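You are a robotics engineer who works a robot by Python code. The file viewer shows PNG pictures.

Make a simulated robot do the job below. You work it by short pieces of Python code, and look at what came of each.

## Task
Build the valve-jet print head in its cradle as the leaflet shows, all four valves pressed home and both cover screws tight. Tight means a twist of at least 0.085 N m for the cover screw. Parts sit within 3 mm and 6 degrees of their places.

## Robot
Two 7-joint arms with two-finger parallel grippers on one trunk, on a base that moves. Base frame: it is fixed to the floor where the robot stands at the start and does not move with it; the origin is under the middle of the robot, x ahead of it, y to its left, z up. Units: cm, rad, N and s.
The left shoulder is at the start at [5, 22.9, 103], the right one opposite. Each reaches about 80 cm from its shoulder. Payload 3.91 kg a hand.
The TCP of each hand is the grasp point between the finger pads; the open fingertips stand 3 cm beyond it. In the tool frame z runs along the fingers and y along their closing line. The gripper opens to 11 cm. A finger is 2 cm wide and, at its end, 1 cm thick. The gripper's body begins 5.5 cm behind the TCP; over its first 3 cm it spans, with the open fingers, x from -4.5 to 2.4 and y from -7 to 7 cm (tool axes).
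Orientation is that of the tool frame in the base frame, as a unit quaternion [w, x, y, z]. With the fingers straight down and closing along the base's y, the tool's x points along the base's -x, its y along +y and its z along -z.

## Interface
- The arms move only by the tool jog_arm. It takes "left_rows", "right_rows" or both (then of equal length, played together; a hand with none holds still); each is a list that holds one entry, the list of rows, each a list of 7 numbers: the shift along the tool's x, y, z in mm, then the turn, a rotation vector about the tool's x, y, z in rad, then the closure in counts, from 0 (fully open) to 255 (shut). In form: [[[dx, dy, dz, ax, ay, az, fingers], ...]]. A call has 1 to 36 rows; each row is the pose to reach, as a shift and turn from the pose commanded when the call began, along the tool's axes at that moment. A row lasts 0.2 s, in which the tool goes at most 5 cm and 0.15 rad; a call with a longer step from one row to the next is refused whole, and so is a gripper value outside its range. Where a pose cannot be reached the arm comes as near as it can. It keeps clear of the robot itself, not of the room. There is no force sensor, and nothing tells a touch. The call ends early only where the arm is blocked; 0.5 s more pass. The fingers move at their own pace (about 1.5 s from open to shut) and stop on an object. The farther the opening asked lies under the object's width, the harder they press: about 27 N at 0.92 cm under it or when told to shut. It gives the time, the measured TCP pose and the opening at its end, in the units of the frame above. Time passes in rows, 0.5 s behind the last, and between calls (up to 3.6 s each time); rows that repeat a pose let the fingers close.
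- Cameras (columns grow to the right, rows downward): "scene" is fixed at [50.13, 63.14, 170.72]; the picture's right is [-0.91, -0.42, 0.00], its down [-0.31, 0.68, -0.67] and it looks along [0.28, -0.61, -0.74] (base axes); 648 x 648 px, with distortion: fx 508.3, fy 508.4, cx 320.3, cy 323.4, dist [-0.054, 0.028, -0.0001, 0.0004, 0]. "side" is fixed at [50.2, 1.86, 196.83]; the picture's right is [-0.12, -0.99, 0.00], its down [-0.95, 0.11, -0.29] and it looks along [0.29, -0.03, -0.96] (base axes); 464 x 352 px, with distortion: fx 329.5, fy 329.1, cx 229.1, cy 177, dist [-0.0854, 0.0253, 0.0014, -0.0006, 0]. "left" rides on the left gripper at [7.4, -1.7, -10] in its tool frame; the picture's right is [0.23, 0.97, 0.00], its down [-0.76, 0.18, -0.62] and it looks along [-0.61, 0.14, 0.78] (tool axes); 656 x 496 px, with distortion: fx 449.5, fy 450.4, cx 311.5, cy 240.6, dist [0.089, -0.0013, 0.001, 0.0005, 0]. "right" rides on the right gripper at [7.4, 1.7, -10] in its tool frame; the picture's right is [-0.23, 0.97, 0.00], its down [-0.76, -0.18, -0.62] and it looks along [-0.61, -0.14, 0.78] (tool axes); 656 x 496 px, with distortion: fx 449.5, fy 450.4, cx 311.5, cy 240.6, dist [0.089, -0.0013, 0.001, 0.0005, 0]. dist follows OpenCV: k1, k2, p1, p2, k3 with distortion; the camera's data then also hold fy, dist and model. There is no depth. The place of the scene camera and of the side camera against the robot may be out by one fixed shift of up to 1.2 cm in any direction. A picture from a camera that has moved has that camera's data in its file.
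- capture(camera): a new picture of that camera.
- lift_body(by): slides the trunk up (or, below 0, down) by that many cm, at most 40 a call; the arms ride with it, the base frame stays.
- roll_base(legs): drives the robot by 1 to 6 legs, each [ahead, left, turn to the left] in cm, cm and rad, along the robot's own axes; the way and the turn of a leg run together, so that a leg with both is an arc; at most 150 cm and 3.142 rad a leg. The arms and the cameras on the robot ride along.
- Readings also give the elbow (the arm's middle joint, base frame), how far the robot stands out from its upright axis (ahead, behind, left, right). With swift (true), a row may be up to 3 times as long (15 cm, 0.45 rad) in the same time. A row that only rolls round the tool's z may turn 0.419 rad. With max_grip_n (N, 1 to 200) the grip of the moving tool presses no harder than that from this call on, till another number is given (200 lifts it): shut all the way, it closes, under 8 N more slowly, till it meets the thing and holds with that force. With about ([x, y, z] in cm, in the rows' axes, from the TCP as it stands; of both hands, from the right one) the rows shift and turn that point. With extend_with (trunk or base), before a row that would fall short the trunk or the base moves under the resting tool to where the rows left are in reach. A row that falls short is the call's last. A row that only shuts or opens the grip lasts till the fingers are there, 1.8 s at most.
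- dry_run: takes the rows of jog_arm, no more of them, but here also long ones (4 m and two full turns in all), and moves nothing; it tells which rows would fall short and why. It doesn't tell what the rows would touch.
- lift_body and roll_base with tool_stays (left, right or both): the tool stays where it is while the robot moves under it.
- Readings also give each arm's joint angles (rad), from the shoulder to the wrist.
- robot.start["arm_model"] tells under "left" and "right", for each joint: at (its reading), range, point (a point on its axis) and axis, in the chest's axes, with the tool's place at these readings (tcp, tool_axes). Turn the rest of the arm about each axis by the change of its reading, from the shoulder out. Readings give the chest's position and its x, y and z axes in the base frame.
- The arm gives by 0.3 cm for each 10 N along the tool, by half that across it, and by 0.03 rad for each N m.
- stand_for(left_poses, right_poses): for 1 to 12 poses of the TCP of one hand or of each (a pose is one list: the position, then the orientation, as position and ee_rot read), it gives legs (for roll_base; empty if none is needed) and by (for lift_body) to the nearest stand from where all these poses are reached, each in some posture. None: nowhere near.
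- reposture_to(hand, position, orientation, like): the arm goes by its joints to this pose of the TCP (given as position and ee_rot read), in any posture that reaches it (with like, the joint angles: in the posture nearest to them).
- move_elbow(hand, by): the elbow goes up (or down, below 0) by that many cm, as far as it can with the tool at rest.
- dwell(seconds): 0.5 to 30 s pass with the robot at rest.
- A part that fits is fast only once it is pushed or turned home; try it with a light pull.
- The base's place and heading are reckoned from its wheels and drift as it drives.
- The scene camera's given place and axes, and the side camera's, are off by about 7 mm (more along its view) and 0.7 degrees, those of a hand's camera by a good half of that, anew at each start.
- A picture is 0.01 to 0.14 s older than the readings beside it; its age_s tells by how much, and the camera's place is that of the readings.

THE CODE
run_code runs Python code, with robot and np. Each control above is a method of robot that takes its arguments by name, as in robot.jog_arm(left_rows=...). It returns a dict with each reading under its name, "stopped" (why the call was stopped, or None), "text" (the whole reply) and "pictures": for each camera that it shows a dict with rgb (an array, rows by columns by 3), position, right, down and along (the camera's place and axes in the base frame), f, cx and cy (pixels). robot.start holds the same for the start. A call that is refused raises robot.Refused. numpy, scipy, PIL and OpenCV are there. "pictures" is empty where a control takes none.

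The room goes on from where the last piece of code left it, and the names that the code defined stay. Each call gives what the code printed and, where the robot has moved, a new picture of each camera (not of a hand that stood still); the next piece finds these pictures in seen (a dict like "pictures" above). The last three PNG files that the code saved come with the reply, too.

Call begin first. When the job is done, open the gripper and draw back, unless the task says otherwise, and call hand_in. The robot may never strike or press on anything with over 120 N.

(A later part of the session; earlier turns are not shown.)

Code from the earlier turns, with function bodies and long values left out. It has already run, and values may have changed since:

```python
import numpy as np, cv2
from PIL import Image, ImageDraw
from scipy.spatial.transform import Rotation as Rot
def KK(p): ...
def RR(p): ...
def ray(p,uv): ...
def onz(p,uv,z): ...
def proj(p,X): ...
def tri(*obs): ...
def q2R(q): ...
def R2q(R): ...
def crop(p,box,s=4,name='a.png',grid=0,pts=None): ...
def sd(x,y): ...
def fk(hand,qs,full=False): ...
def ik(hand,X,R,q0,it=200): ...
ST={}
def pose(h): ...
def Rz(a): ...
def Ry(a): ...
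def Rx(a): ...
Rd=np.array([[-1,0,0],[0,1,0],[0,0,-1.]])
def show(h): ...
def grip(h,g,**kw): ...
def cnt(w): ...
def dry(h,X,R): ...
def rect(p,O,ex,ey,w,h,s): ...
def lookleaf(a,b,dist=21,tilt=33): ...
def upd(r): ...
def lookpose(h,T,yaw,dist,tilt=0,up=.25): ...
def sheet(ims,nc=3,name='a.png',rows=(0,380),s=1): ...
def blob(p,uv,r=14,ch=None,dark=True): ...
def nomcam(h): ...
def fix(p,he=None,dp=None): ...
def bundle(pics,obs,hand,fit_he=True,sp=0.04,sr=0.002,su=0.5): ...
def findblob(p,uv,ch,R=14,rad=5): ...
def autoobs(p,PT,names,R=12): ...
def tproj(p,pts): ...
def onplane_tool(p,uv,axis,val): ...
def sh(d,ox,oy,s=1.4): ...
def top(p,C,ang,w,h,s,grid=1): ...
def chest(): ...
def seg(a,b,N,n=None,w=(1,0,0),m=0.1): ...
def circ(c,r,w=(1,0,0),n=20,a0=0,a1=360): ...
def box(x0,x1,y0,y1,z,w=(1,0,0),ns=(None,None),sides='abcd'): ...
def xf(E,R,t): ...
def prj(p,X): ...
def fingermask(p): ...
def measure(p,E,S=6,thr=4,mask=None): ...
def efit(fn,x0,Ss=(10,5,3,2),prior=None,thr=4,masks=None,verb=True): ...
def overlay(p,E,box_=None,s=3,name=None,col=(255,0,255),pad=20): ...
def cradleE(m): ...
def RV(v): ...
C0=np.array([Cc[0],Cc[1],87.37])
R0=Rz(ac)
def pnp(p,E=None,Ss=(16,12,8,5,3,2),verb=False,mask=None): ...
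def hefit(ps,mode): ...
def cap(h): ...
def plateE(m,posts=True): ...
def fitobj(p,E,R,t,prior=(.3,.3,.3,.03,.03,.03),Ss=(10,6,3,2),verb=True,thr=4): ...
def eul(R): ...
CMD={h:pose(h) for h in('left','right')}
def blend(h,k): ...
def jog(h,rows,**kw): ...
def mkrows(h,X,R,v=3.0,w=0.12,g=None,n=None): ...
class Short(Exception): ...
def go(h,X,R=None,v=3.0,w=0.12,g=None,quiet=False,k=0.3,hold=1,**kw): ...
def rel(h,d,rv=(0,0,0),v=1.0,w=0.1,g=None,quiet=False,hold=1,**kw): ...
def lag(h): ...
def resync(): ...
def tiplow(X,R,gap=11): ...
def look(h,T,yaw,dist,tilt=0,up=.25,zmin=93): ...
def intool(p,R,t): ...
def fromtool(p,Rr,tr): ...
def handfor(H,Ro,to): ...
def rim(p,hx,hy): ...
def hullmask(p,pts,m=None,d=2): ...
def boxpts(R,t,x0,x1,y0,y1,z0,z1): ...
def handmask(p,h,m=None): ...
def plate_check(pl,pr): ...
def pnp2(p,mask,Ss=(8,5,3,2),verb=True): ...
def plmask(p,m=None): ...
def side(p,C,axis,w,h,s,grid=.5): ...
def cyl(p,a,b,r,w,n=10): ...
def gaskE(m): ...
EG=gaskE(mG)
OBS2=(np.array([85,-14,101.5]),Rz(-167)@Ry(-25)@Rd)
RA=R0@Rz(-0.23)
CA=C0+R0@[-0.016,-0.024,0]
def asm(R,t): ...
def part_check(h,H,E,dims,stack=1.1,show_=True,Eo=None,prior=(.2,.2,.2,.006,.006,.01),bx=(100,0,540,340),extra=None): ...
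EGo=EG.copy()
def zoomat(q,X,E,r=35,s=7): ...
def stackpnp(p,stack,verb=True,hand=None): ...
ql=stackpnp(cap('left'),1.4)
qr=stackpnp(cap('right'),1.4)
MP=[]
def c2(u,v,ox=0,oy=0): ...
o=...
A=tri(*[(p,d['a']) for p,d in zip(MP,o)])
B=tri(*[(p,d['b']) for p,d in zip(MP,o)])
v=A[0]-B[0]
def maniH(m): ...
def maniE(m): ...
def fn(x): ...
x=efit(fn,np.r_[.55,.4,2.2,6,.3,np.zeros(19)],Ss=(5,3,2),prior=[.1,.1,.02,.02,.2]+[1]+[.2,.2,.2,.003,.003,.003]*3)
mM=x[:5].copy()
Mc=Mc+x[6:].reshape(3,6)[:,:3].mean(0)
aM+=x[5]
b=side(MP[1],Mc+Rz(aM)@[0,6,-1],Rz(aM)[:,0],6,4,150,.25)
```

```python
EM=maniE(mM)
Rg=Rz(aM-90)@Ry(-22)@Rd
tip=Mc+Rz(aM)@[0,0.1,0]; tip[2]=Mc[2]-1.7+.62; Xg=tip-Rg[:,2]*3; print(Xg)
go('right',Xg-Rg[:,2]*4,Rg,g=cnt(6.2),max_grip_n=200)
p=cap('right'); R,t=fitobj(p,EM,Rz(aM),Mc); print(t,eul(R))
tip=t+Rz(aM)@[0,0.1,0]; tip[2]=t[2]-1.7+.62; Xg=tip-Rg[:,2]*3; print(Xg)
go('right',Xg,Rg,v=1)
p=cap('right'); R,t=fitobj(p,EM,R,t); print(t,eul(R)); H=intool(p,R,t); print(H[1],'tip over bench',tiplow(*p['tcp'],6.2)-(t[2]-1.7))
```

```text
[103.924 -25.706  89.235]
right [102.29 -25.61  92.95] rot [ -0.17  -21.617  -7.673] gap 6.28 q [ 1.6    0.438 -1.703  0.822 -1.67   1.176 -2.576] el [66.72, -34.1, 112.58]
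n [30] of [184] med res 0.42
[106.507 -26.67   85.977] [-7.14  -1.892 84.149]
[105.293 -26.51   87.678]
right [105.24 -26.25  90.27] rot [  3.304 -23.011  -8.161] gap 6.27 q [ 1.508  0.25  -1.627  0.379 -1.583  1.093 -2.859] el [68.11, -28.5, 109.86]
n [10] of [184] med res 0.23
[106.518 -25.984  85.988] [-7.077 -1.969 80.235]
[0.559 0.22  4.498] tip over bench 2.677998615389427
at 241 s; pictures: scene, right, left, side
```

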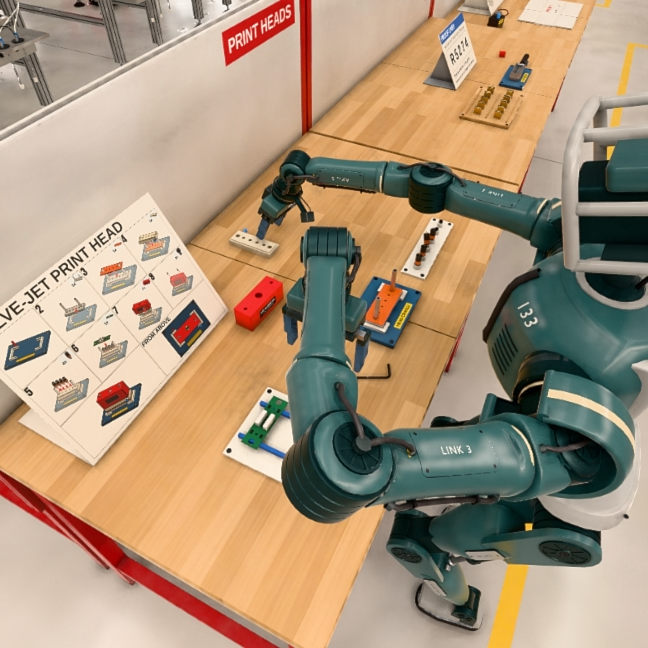

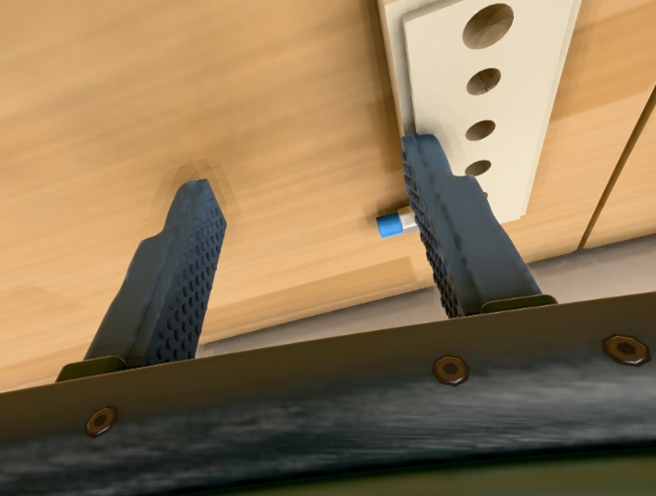

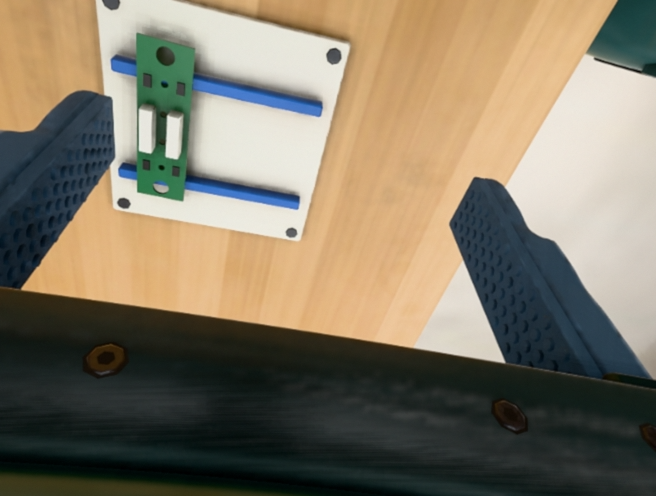

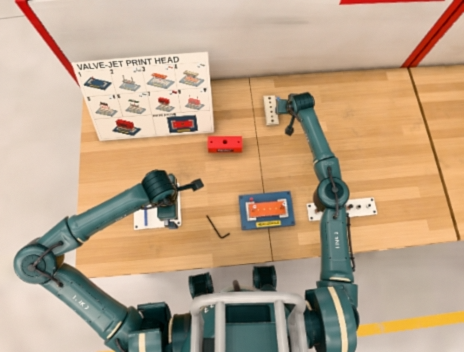

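```python
lag('right'); print(ST['chest position'],ST['robot x, y, heading'],CMD['right'][0])
rel('right',[-1.3,0,3.2],v=.8)
rel('right',[-3,0,5],v=2)
print(ST['chest position'],ST['robot x, y, heading']); show('left')
p=cap('right')
```

```text
right at [105.24 -26.25  90.27] meas-cmd [-0.037  0.182  1.814] [ 2.02 -0.99  0.44] gap 6.27
[32.29, 0.12, 111.93] [32.75, -0.1, 0.01] [105.277 -26.432  88.456]
right at [104.03 -26.55  90.93] meas-cmd [ 0.053 -0.118 -0.726] [-0.87  0.6  -0.38] gap 6.27
right at [101.02 -26.44  95.89] meas-cmd [ 0.043 -0.008 -0.766] [-0.99  0.6  -0.4 ] gap 6.27
[32.68, -0.04, 111.82] [32.75, -0.1, 0.01]
left [ 71.96  15.1  106.15] rot [ 0.     0.    87.893] gap 10.97 q [ 2.128  0.723 -1.796  1.948 -1.133  1.566 -0.436] el [58.52, 42.12, 124.72]
at 244 s; pictures: scene, right, left, side
```

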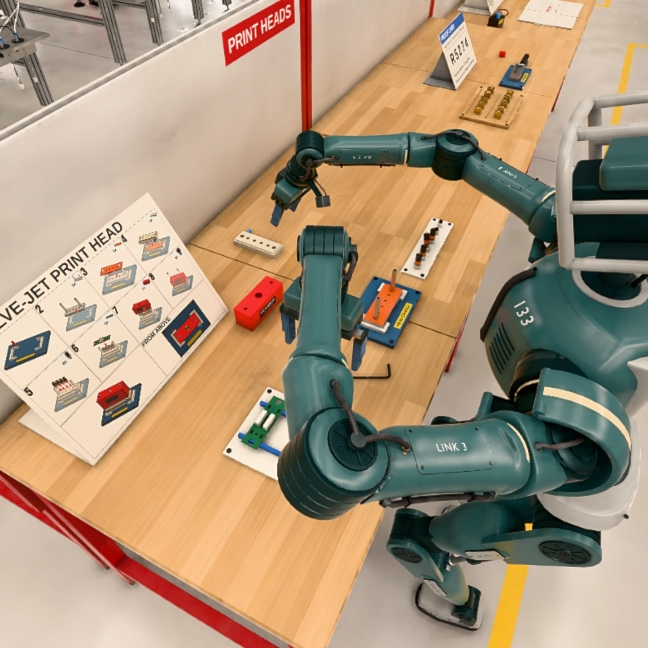

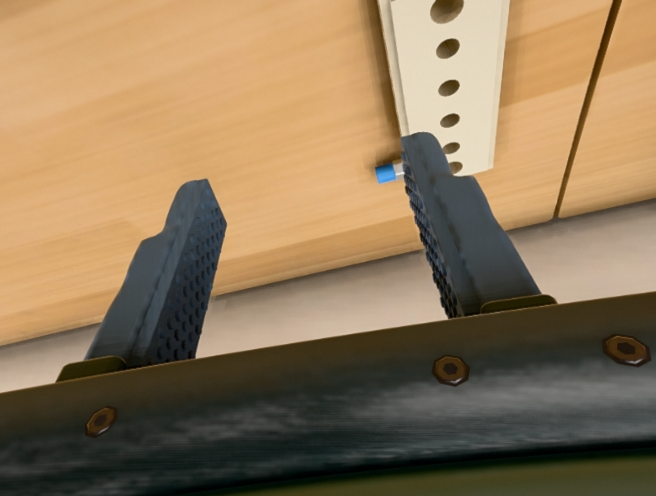

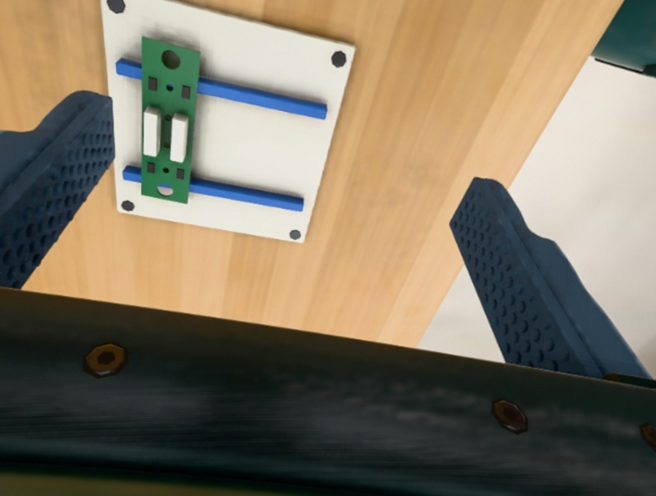

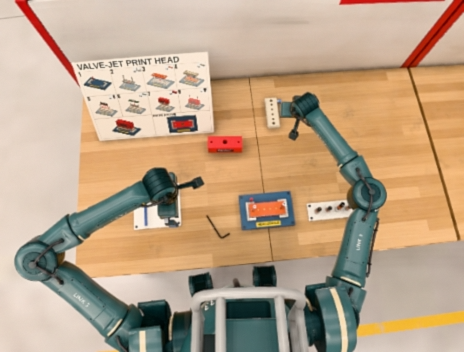

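```python
resync()
class BadFit(Exception): pass
def fitchk(p,E,R,t,tol=.5,frac=.4,**kw):
    R1,t1=fitobj(p,E,R,t,**kw); n=sum(int(m[2].sum()) for m in efit.M)/len(efit.M)
    if n<frac*len(E) or np.linalg.norm(t1-t)>tol or Rot.from_matrix(R1@R.T).magnitude()>.06:
        raise BadFit((n,t1-t,eul(R1@R.T)))
    return R1,t1
go('right',[96,-20,101],Rz(-25)@Ry(-22)@Rd,g=0); a=cap('right')
go('right',[98.5,-21,98],Rz(0)@Ry(-24)@Rd); b=cap('right')
sheet([crop(p,(100,0,560,300),2,None,grid=20) for p in(a,b)],nc=2)
```

```text
right [ 95.97 -19.98 101.02] rot [ -0.07  -22.22  -24.828] gap 10.99 q [ 1.785  0.483 -1.723  1.218 -1.735  1.44  -1.96 ] el [65.94, -35.21, 117.38]
right [ 98.48 -20.89  98.06] rot [  0.123 -24.125  -0.026] gap 10.99 q [ 1.698  0.543 -1.684  1.173 -1.709  1.232 -2.466] el [65.38, -37.19, 115.21]
at 247 s; pictures: scene, right, side, a.png
```

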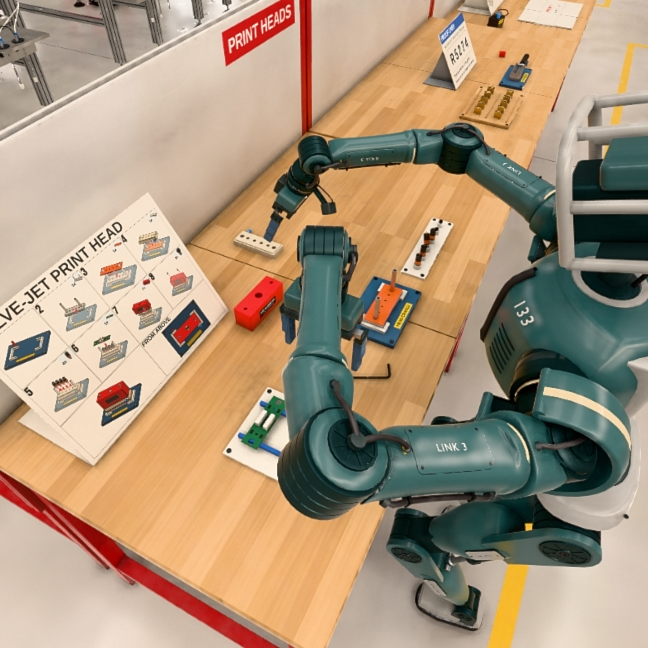

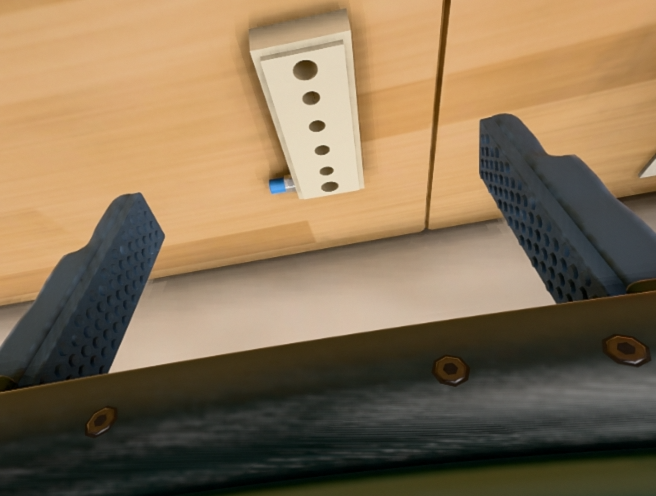

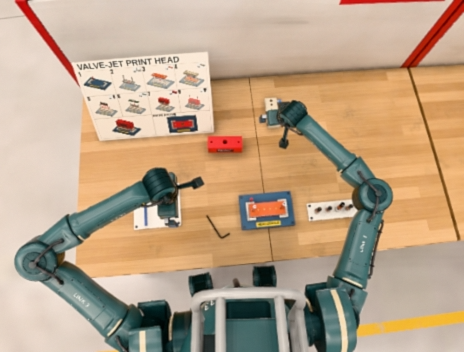

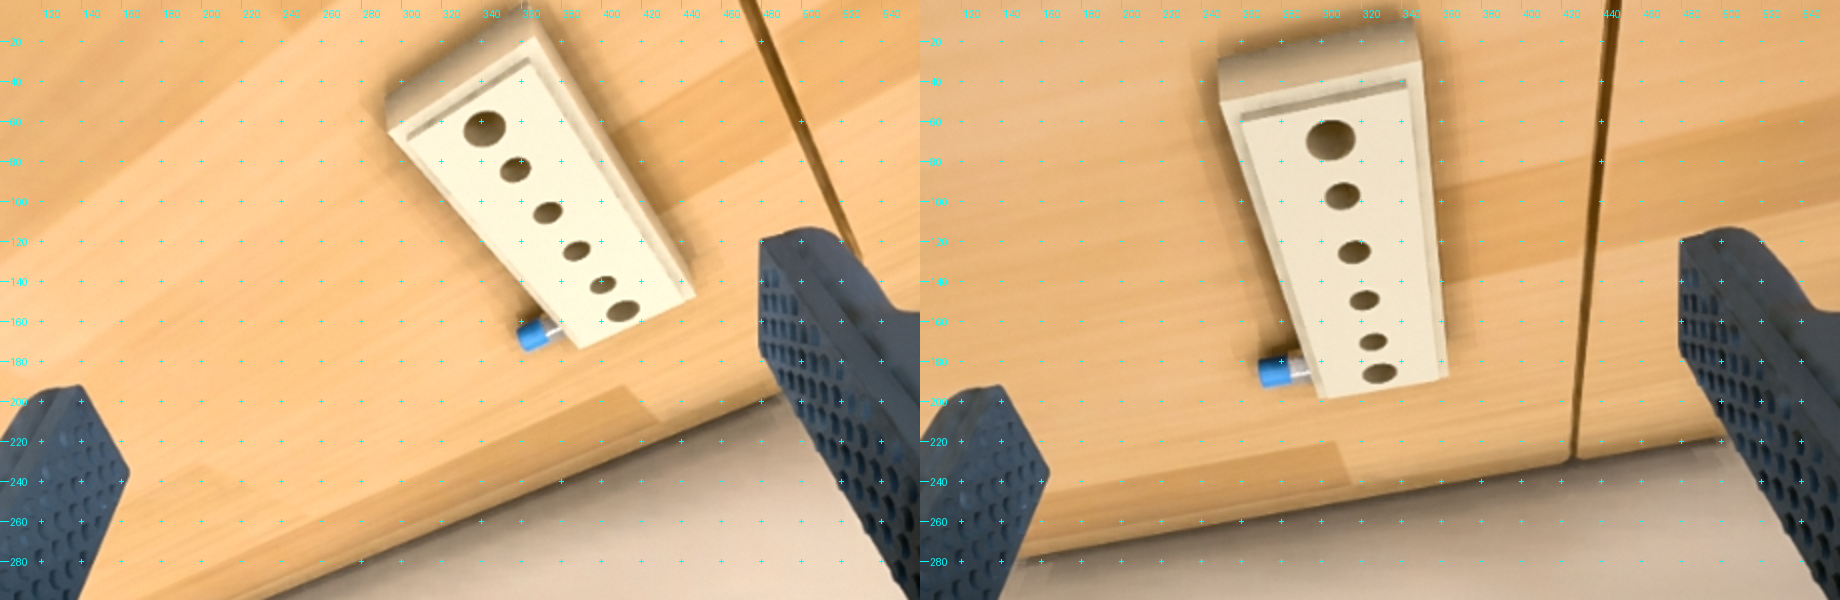

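```python
A=onz(b,(304.5,69),87.53); B=onz(b,(329,186),87.53); Mc=(A+B)/2; v=A-B; aM=np.degrees(np.arctan2(v[1],v[0]))-90; print(Mc,aM,np.linalg.norm(v))
R,t=fitchk([a,b],EM,Rz(aM),Mc); print(t,eul(R)); Mc=t; aM=eul(R)[2]
Rg=Rz(aM-90)@Ry(-24)@Rd
def manigrasp(t):
    tip=t+Rz(aM)@[0,0.1,0]; tip[2]=t[2]-1.7+.65; return tip-Rg[:,2]*3
Xg=manigrasp(Mc)
go('right',Xg-Rg[:,2]*3.5,Rg,g=cnt(6.4))
p=cap('right'); R,t=fitchk(p,EM,Rz(aM),Mc); print(t,eul(R))
```

```text
[106.593 -21.074  87.53 ] 86.98979534343115 9.457671481898714
n [184, 183] of [184, 184] med res 0.31
[106.686 -21.046  87.454] [-0.214  0.386 87.14 ]
right [103.97 -20.97  92.35] rot [ -0.287 -23.907  -2.516] gap 6.39 q [ 1.571  0.319 -1.679  0.728 -1.693  1.129 -2.632] el [67.84, -30.53, 111.51]
n [179] of [184] med res 0.11
[106.698 -21.071  87.487] [ 0.005  0.108 87.081]
at 248 s; pictures: scene, right, side
```

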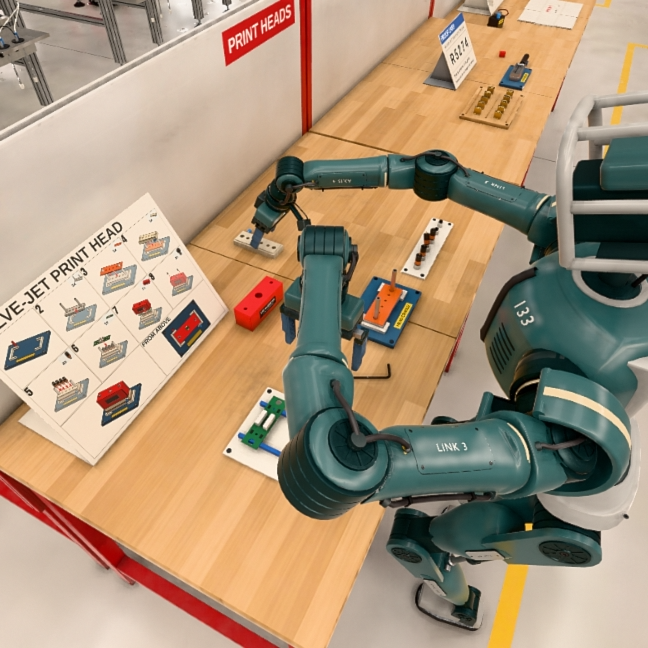

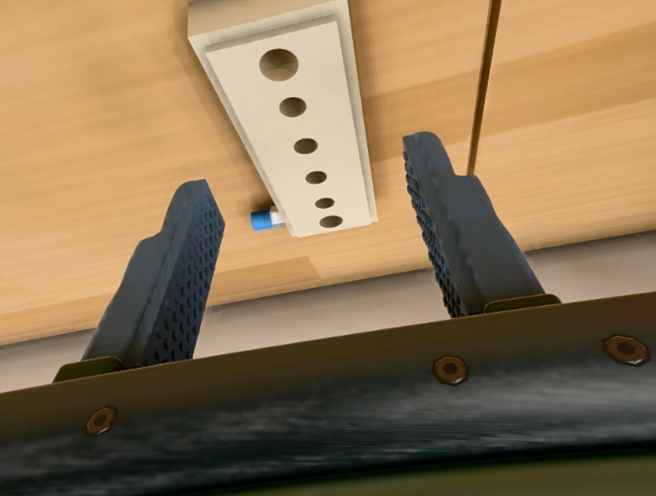

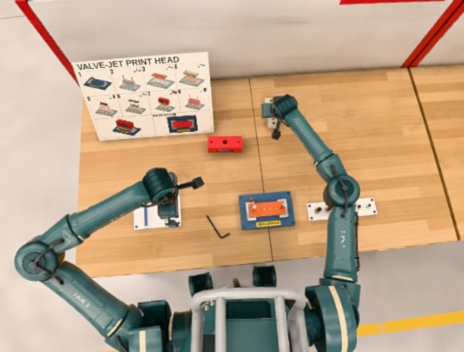

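```python
Xg=manigrasp(t)
go('right',Xg-Rg[:,2]*1.5,Rg,v=1); p=cap('right'); R,t=fitchk(p,EM,R,t,tol=.3); print(t)
Xg=manigrasp(t); go('right',Xg,Rg,v=.75,k=0); lag('right')
p=cap('right'); R,t=fitchk(p,EM,R,t,tol=.3); H=intool(p,R,t); print(H[1],'tip over bench',tiplow(*p['tcp'],6.2)-(t[2]-1.7))
grip('right',255)
rel('right',[-1.5,0,3],v=.8)
p=cap('right'); R,t=fitchk(p,EM,*fromtool(p,*H)); HM=intool(p,R,t); print(t,eul(R),HM[1])
```

```text
right [104.94 -20.88  90.57] rot [ -0.287 -23.907  -2.516] gap 6.39 q [ 1.532  0.26  -1.67   0.599 -1.681  1.096 -2.7  ] el [68.45, -28.75, 110.48]
n [176] of [184] med res 0.10
[106.634 -20.985  87.622]
right [105.37 -20.87  89.41] rot [  0.207 -23.784  -3.206] gap 6.39 q [ 1.506  0.209 -1.658  0.496 -1.665  1.079 -2.747] el [68.28, -27.0, 109.73]
right at [105.37 -20.87  89.41] meas-cmd [0.055 0.049 0.097] [ 0.2   0.21 -0.26] gap 6.39
n [174] of [184] med res 0.12
[-0.438 -0.073  2.158] tip over bench 0.3388654568908578
right gap 4.39
right at [103.85 -20.87  92.29] meas-cmd [ 0.035  0.049 -0.023] [ 0.2   0.21 -0.26] gap 4.39
n [150] of [184] med res 0.15
[105.078 -20.963  90.598] [-0.082  0.23  86.943] [-0.437  0.006  2.135]
at 252 s; pictures: scene, right, side
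```

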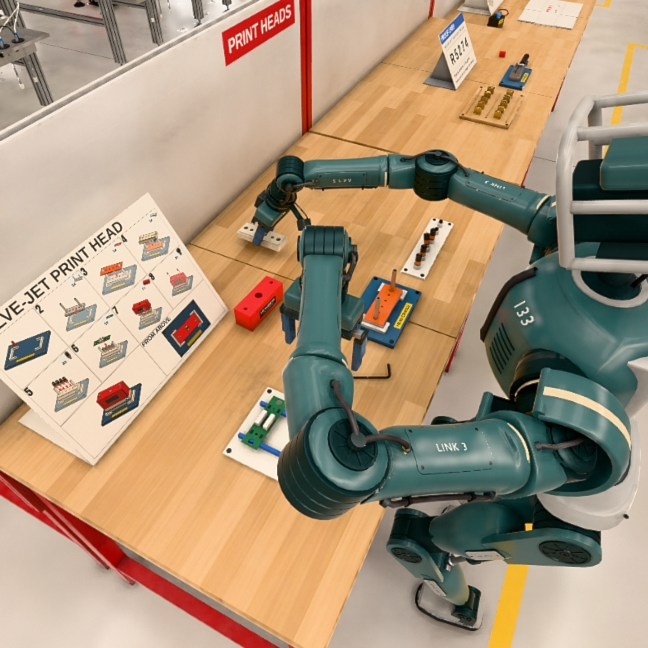

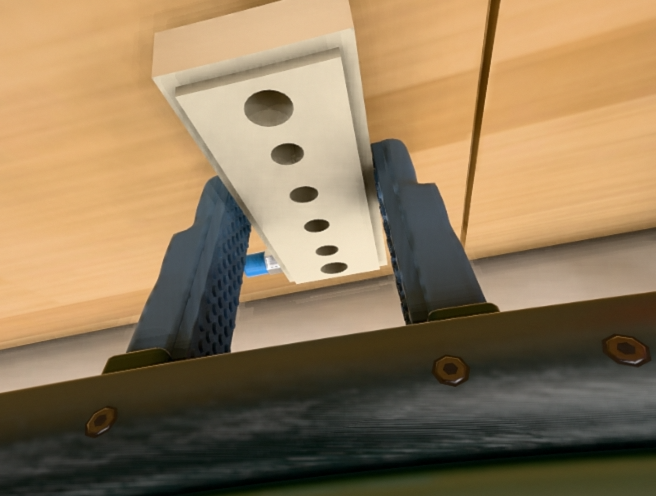

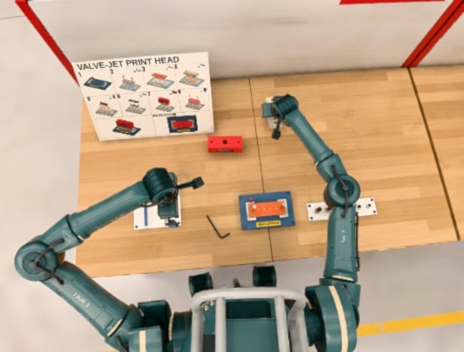

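```python
go('left',[72,24,106],quiet=True)
X1,R1_=handfor(HM,Rz(87),np.array([92,-22,97.])); go('right',X1,R1_,v=2,quiet=True)
X1,R1_=handfor(HM,Rz(-1.7),np.array([83,-12,97.])); go('right',X1,R1_,v=2)
X1,R1_=handfor(HM,Rz(-1.7),np.array([83,-8,89.5])); go('right',X1,R1_,v=2)
p=cap('right'); R,t=fitchk(p,EM,*fromtool(p,*HM)); print(t,eul(R))
rel('right',[0,0,87.75-t[2]],v=.3)
p=cap('right'); R,t=fitchk(p,EM,*fromtool(p,*HM)); print(t,eul(R))
```

```text
right [ 83.01 -10.73  98.82] rot [  0.506 -23.757 -92.012] gap 4.39 q [ 1.88   0.241 -1.874  1.381 -1.422  1.78  -0.471] el [67.36, -28.15, 120.01]
right [83.03 -6.89 91.21] rot [  0.487 -23.741 -91.924] gap 4.39 q [ 1.735  0.117 -1.918  1.288 -1.489  1.682 -0.41 ] el [68.76, -24.53, 115.98]
n [149] of [184] med res 0.17
[82.961 -8.122 89.524] [ 0.068 -0.026 -1.652]
right at [83.14 -6.73 89.57] meas-cmd [0.117 0.055 0.085] [-0.01 -0.01  0.03] gap 4.39
n [154] of [184] med res 0.15
[83.036 -8.026 87.809] [ 0.08  -0.047 -1.653]
at 261 s; pictures: scene, right, left, side
```

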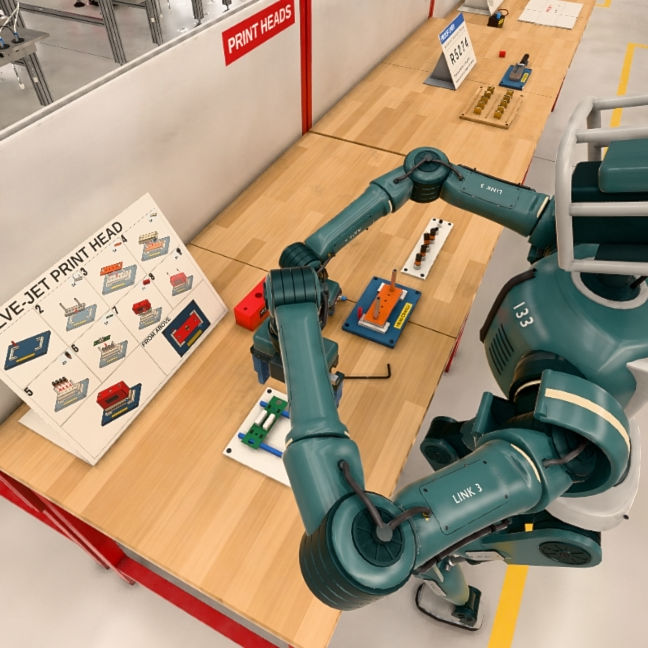

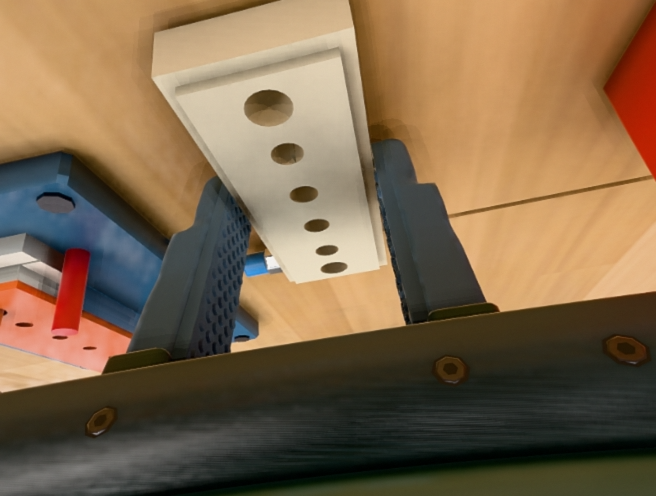

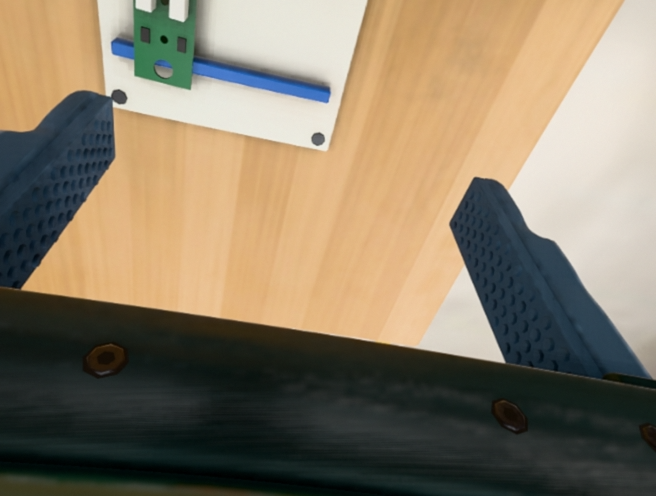

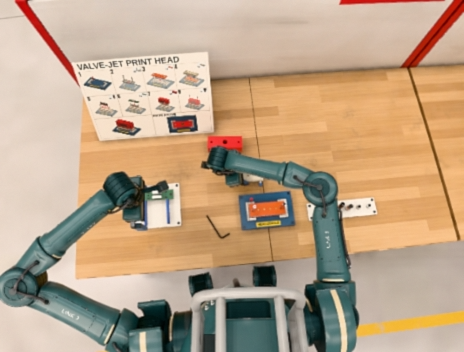

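```python
rel('right',[0,0,-.2],v=.1)
grip('right',cnt(6.5)); p=cap('right'); R,t=fitchk(p,EM,R,t); print(t,eul(R)); Mc=t; aM=eul(R)[2]
rel('right',[0,2,9],v=2,quiet=True)
go('right',[84,-34,104],Rz(-130)@Rd,g=0,quiet=True)
go('left',[80,5,104],Rz(90+aM)@Rd,quiet=True)
go('left',Mc+[0,-1.5,8],Rz(90+aM)@Rd,g=cnt(6.2))
p=cap('left'); R,t=fitchk(p,EM,Rz(aM),Mc+[0,0,.2],tol=.6); print(t,eul(R))
```

```text
right at [83.08 -6.66 89.37] meas-cmd [0.057 0.125 0.085] [-0.02  0.    0.1 ] gap 4.39
right gap 6.48
n [176] of [184] med res 0.11
[83.035 -8.021 87.551] [-0.06   0.065 -1.503]
left [82.96 -9.44 95.43] rot [ 0.078  0.244 88.542] gap 7.38 q [ 1.787 -0.168 -1.84   0.969 -1.218  1.445 -0.518] el [67.47, 16.06, 117.55]
n [170] of [184] med res 0.12
[82.899 -7.849 87.802] [-0.468 -0.138 -1.822]
at 271 s; pictures: scene, right, left, side
```

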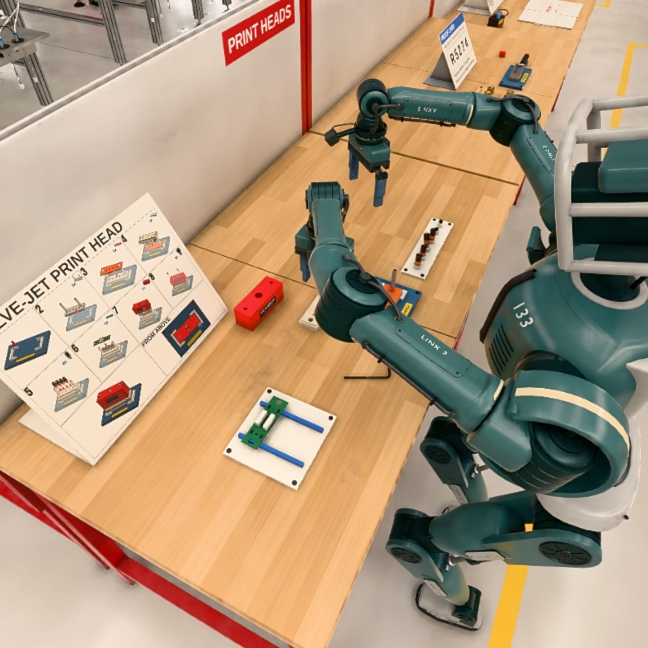

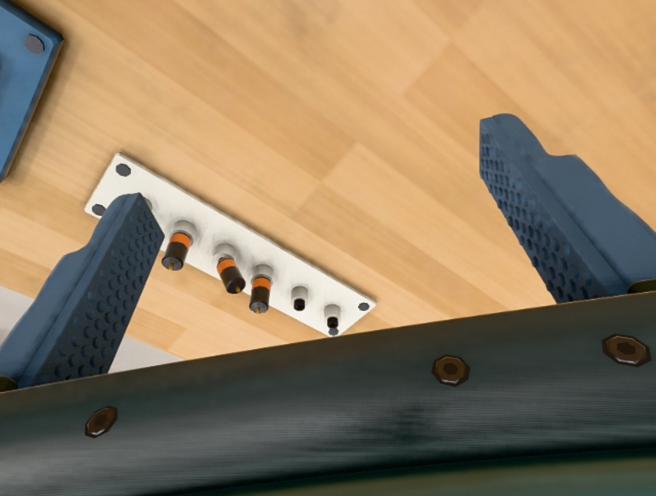

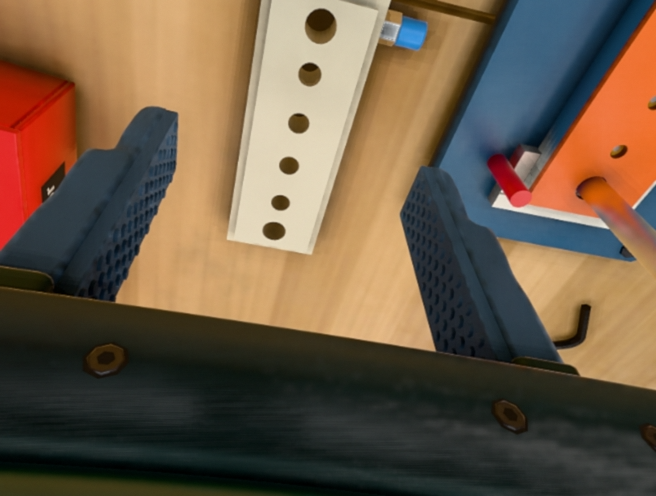

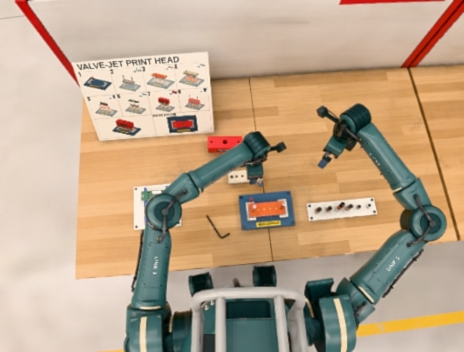

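```python
aM=-1.65; Rg=Rz(90+aM)@Rd
go('left',t+Rz(aM)@[0,-.3,3.8],Rg,v=1.5); p=cap('left'); R,t=fitchk(p,EM,R,t,tol=.35); print(t,eul(R))
go('left',t+Rz(aM)@[0,-.3,1.55],Rg,v=.8,k=0); lag('left'); p=cap('left'); R,t=fitchk(p,EM,R,t,tol=.3); H=intool(p,R,t); print(H[1])
grip('left',255,max_grip_n=200)
rel('left',[0,0,3],v=.8)
p=cap('left'); R,t=fitchk(p,EM,*fromtool(p,*H)); HM=intool(p,R,t); print(t,eul(R),HM[1],eul(HM[0]@(Rz(90)@Rd)))
go('left',[83,-8,100],quiet=True)
Xp,Rp=handfor(HM,RA,CA+[0,0,7.41+1.7+.6])
go('left',Xp+[0,0,1.5],Rp,v=2,quiet=True)
go('right',[87,-22,103],Rz(-160)@Ry(-20)@Rd,quiet=True); go('right',*OBS2,quiet=True)
go('left',Xp,Rp,v=1)
_=part_check('left',HM,EM,(-2.25,2.25,-6,6,-1.7,0),stack=1.45,Eo=maniH(mM))
```

```text
left [82.96 -8.19 91.64] rot [-0.084  0.242 88.541] gap 6.18 q [ 1.731 -0.124 -1.88   1.037 -1.26   1.374 -0.497] el [67.52, 17.34, 115.92]
n [160] of [184] med res 0.11
[82.979 -7.798 87.784] [-0.525 -0.18  -1.843]
left [83.01 -8.23 89.19] rot [-0.002  0.162 88.541] gap 6.18 q [ 1.689 -0.133 -1.901  1.026 -1.283  1.34  -0.499] el [67.64, 17.19, 114.65]
left at [83.01 -8.23 89.19] meas-cmd [ 0.039 -0.132 -0.144] [-0.16  0.    0.19] gap 6.18
n [159] of [184] med res 0.15
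[-0.329  0.062  1.451]
left gap 4.38
left at [83.01 -8.13 92.18] meas-cmd [ 0.039 -0.032 -0.154] [-0.16  0.    0.19] gap 4.38
n [145] of [184] med res 0.19
[82.995 -7.742 90.81 ] [-0.172 -0.166 -1.797] [-0.32   0.049  1.445] [ 0.229 -0.03   0.41 ]
left [ 70.34 -13.91  98.74] rot [ 0.248 -0.402 88.54 ] gap 4.38 q [ 1.943 -0.188 -1.775  1.37  -1.148  1.398 -0.122] el [65.81, 15.33, 122.31]
n [0] of [188] med res 0.00
n [124] of [188] med res 0.11
dx [0. 0. 0.] [ 0.052 -0.103 -0.203]
by hand cam [-0.011 -0.052  9.813] [ 0.336 -0.024 -0.123]
n [79] of [104] med res 0.07
by observer [-0.031 -0.067  9.708] [ 0.467 -0.907 -0.085]
at 283 s; pictures: scene, right, left, side, a.png
```

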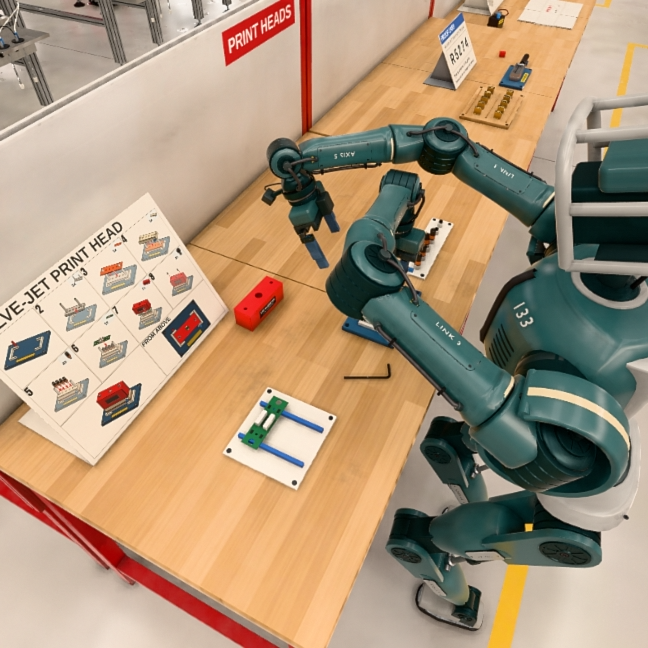

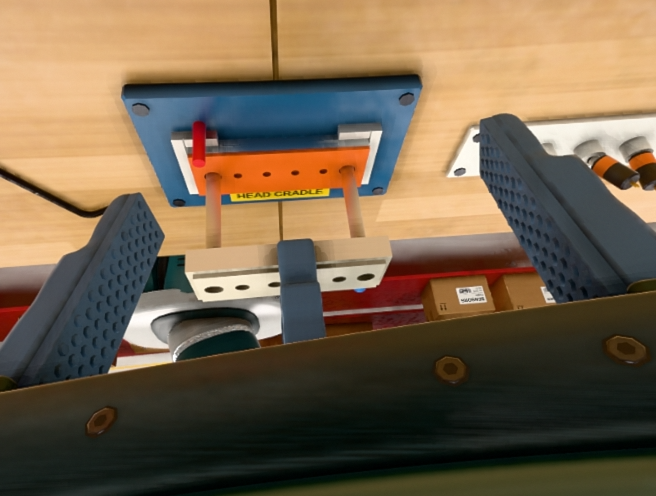

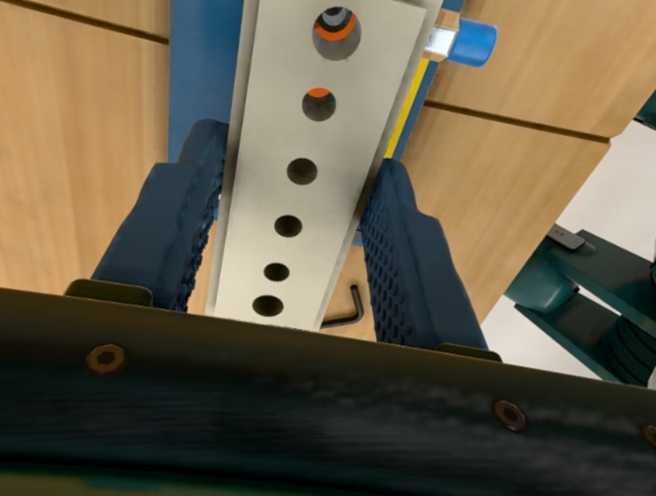

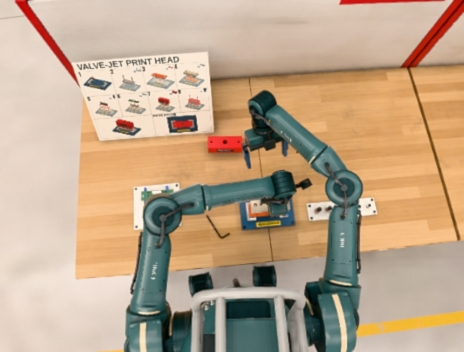

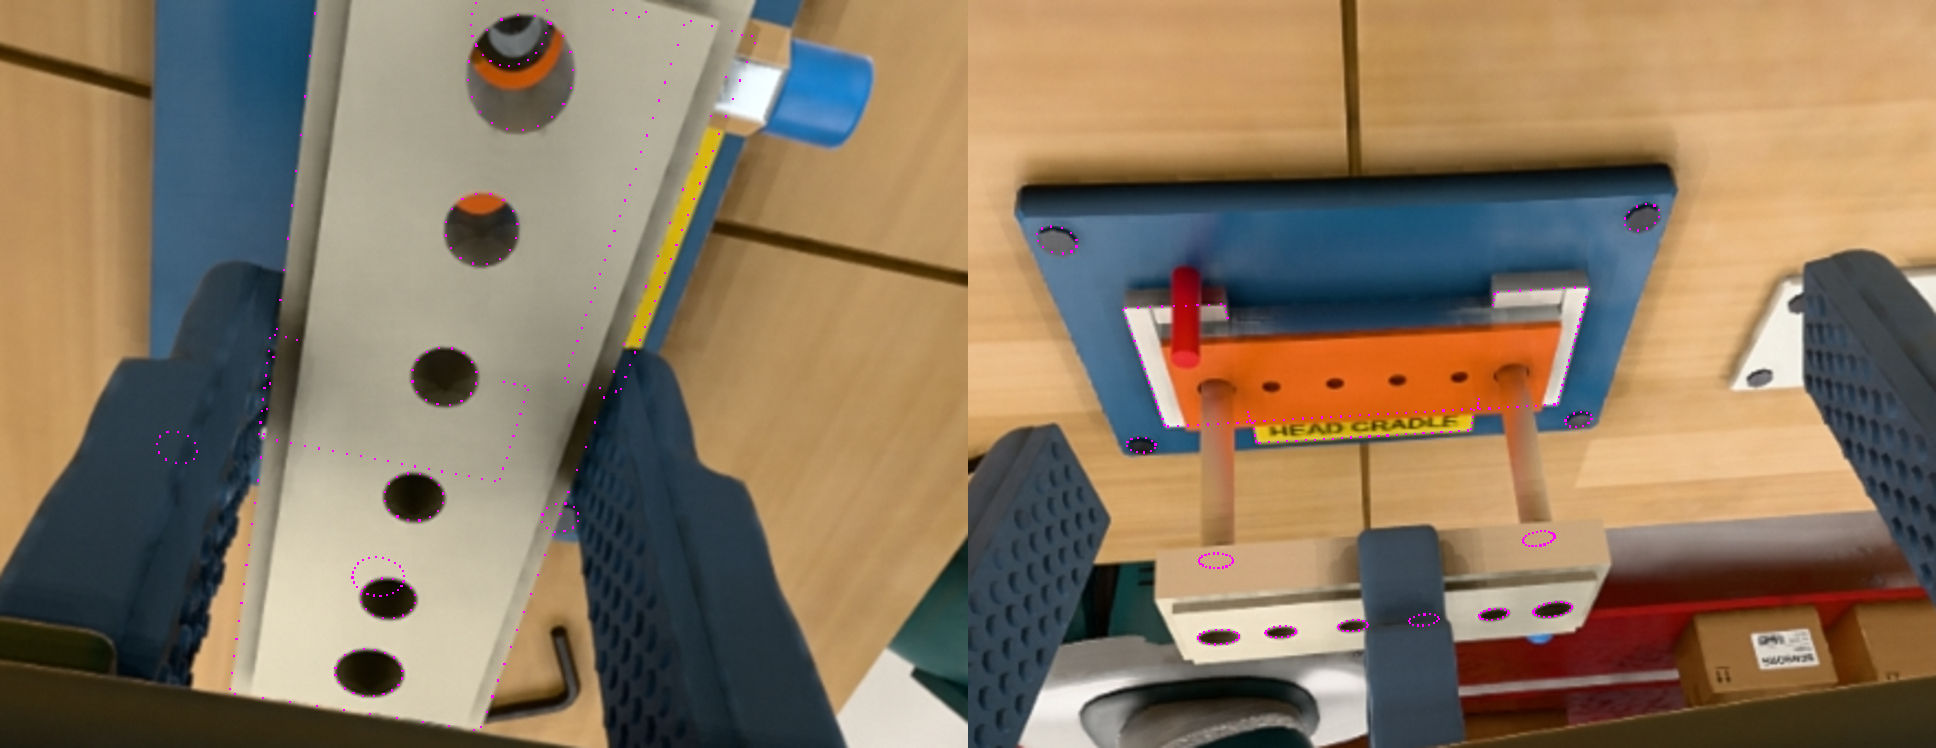

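```python
rel('left',[0.015,0.06,-0.45],rv=(-.4,0.1,.1),v=.2)
qs,a,b=part_check('left',HM,EM,(-2.25,2.25,-6,6,-1.7,0),stack=1.45,Eo=maniH(mM),show_=False)
def holeview(q,Rt,y,zb,r=.555):
    R,t=Rt; E=np.vstack([xf(circ((0,y,0),r,n=30),R,t),xf(circ((0,y,-zb),r,n=30),R,t)])
    im=zoomat(q,t+R@[0,y,-zb/2],E,r=35,s=10); d=ImageDraw.Draw(im); u0=proj(q,t+R@[0,y,-zb/2]); x0,y0=int(u0[0])-35,int(u0[1])-35
    h=asm(R,t)[0][2]-7.41
    for u in prj(q,xf(circ((0,y,-h),.5,n=40),R,t)[:,:3]):
        X=(u[0]-x0+.5)*10-.5;Y=(u[1]-y0+.5)*10-.5; d.rectangle([X-1,Y-1,X+1,Y+1],fill=(0,255,0))
    return im
sheet([holeview(qs[0],a,-4.7,1.7),crop(qs[1],(170,170,403.4,403.4),3,None).resize((700,700))],nc=2)
```

```text
left at [ 70.32 -13.83  98.17] meas-cmd [-0.02  -0.069  0.03 ] [-0.02  0.16  0.27] gap 4.38
n [0] of [188] med res 0.00
n [128] of [188] med res 0.11
dx [0. 0. 0.] [ 0.052 -0.1   -0.204]
by hand cam [-0.016 -0.042  9.266] [-0.428  0.196  0.355]
n [79] of [104] med res 0.07
by observer [-0.077 -0.011  9.182] [-0.254 -0.665  0.454]
at 284 s; pictures: scene, left, side, a.png
```

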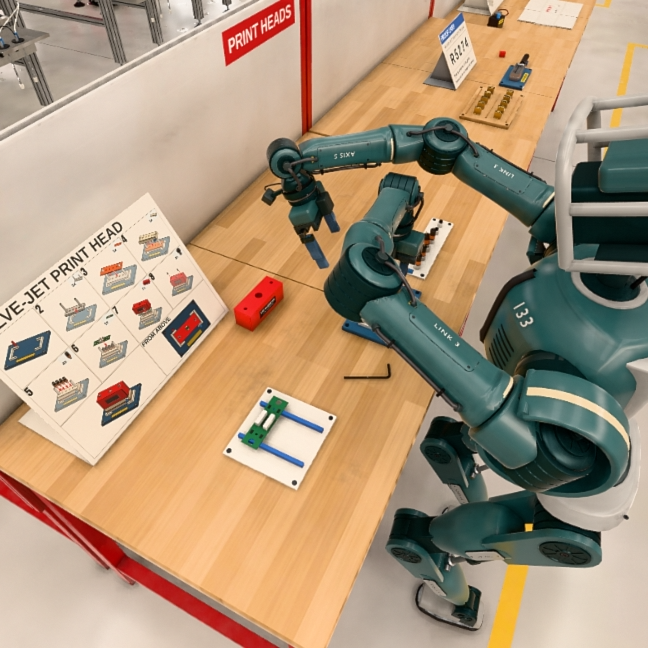

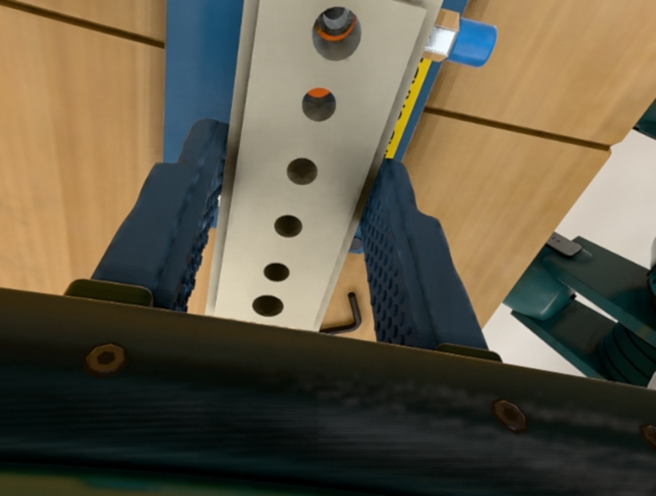

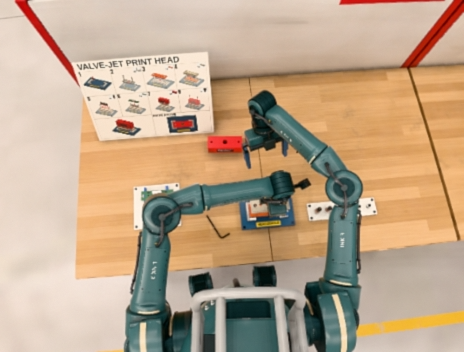

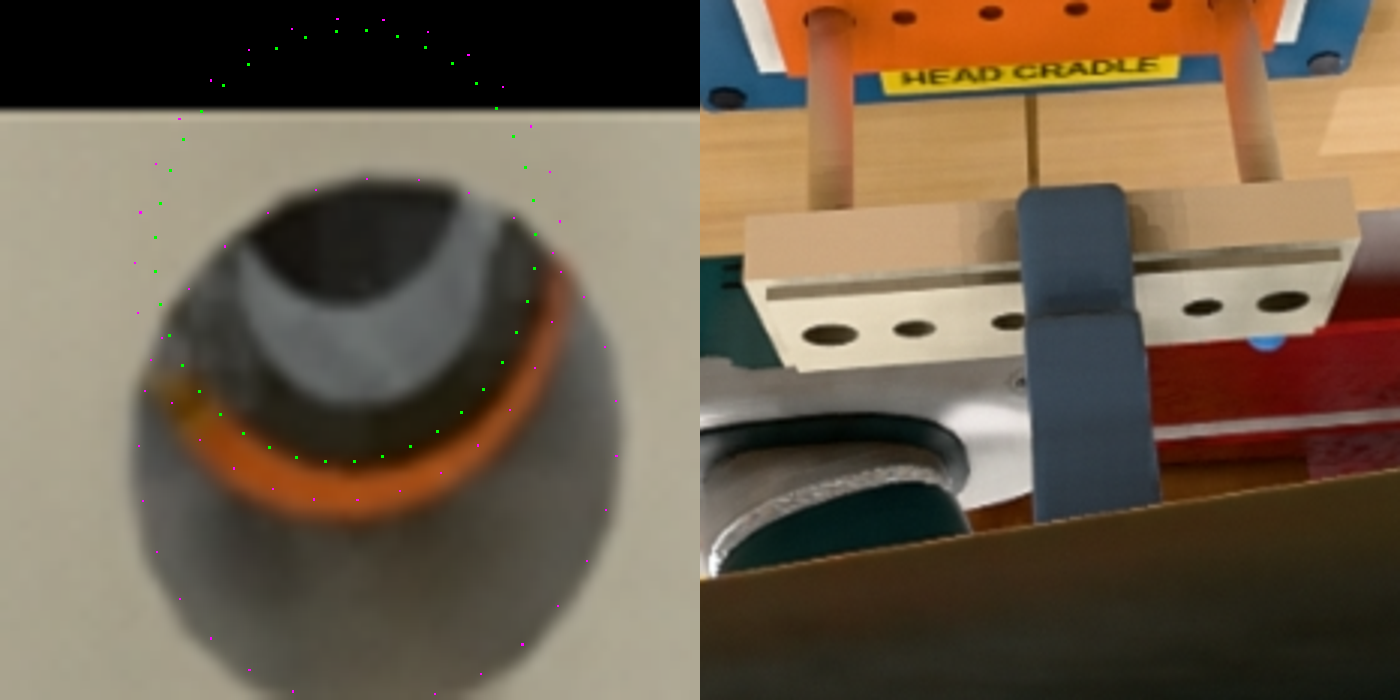

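```python
rel('left',[0.0,0.0,0],rv=(.2,0,-.3),quiet=True)
rel('left',[0,0,-0.6],v=.1)
qs,a,b=part_check('left',HM,EM,(-2.25,2.25,-6,6,-1.7,0),stack=1.45,Eo=maniH(mM),show_=False)
R,t=fitobj(qs[0],maniH(mM),*a); print('in hand now',*asm(R,t))
sheet([holeview(qs[0],a,-4.7,1.7),crop(qs[1],(170,170,403.4,403.4),3,None).resize((700,700))],nc=2)
```

```text
left at [ 70.5  -13.74  97.51] meas-cmd [ 0.16   0.021 -0.03 ] [-0.14  0.07  0.08] gap 4.38
n [15] of [188] med res 0.04
n [128] of [188] med res 0.09
dx [-0.063  0.318 -0.31 ] [ 0.051 -0.098 -0.202]
by hand cam [ 0.16  -0.275  9.029] [-0.25   0.165 -0.108]
n [65] of [104] med res 0.16
by observer [-0.069  0.037  8.615] [-0.162 -1.955 -0.175]
n [104] of [104] med res 0.22
in hand now [ 0.172 -0.305  9.113] [-0.995  0.935 -0.031]
at 286 s; pictures: scene, left, side, a.png
```

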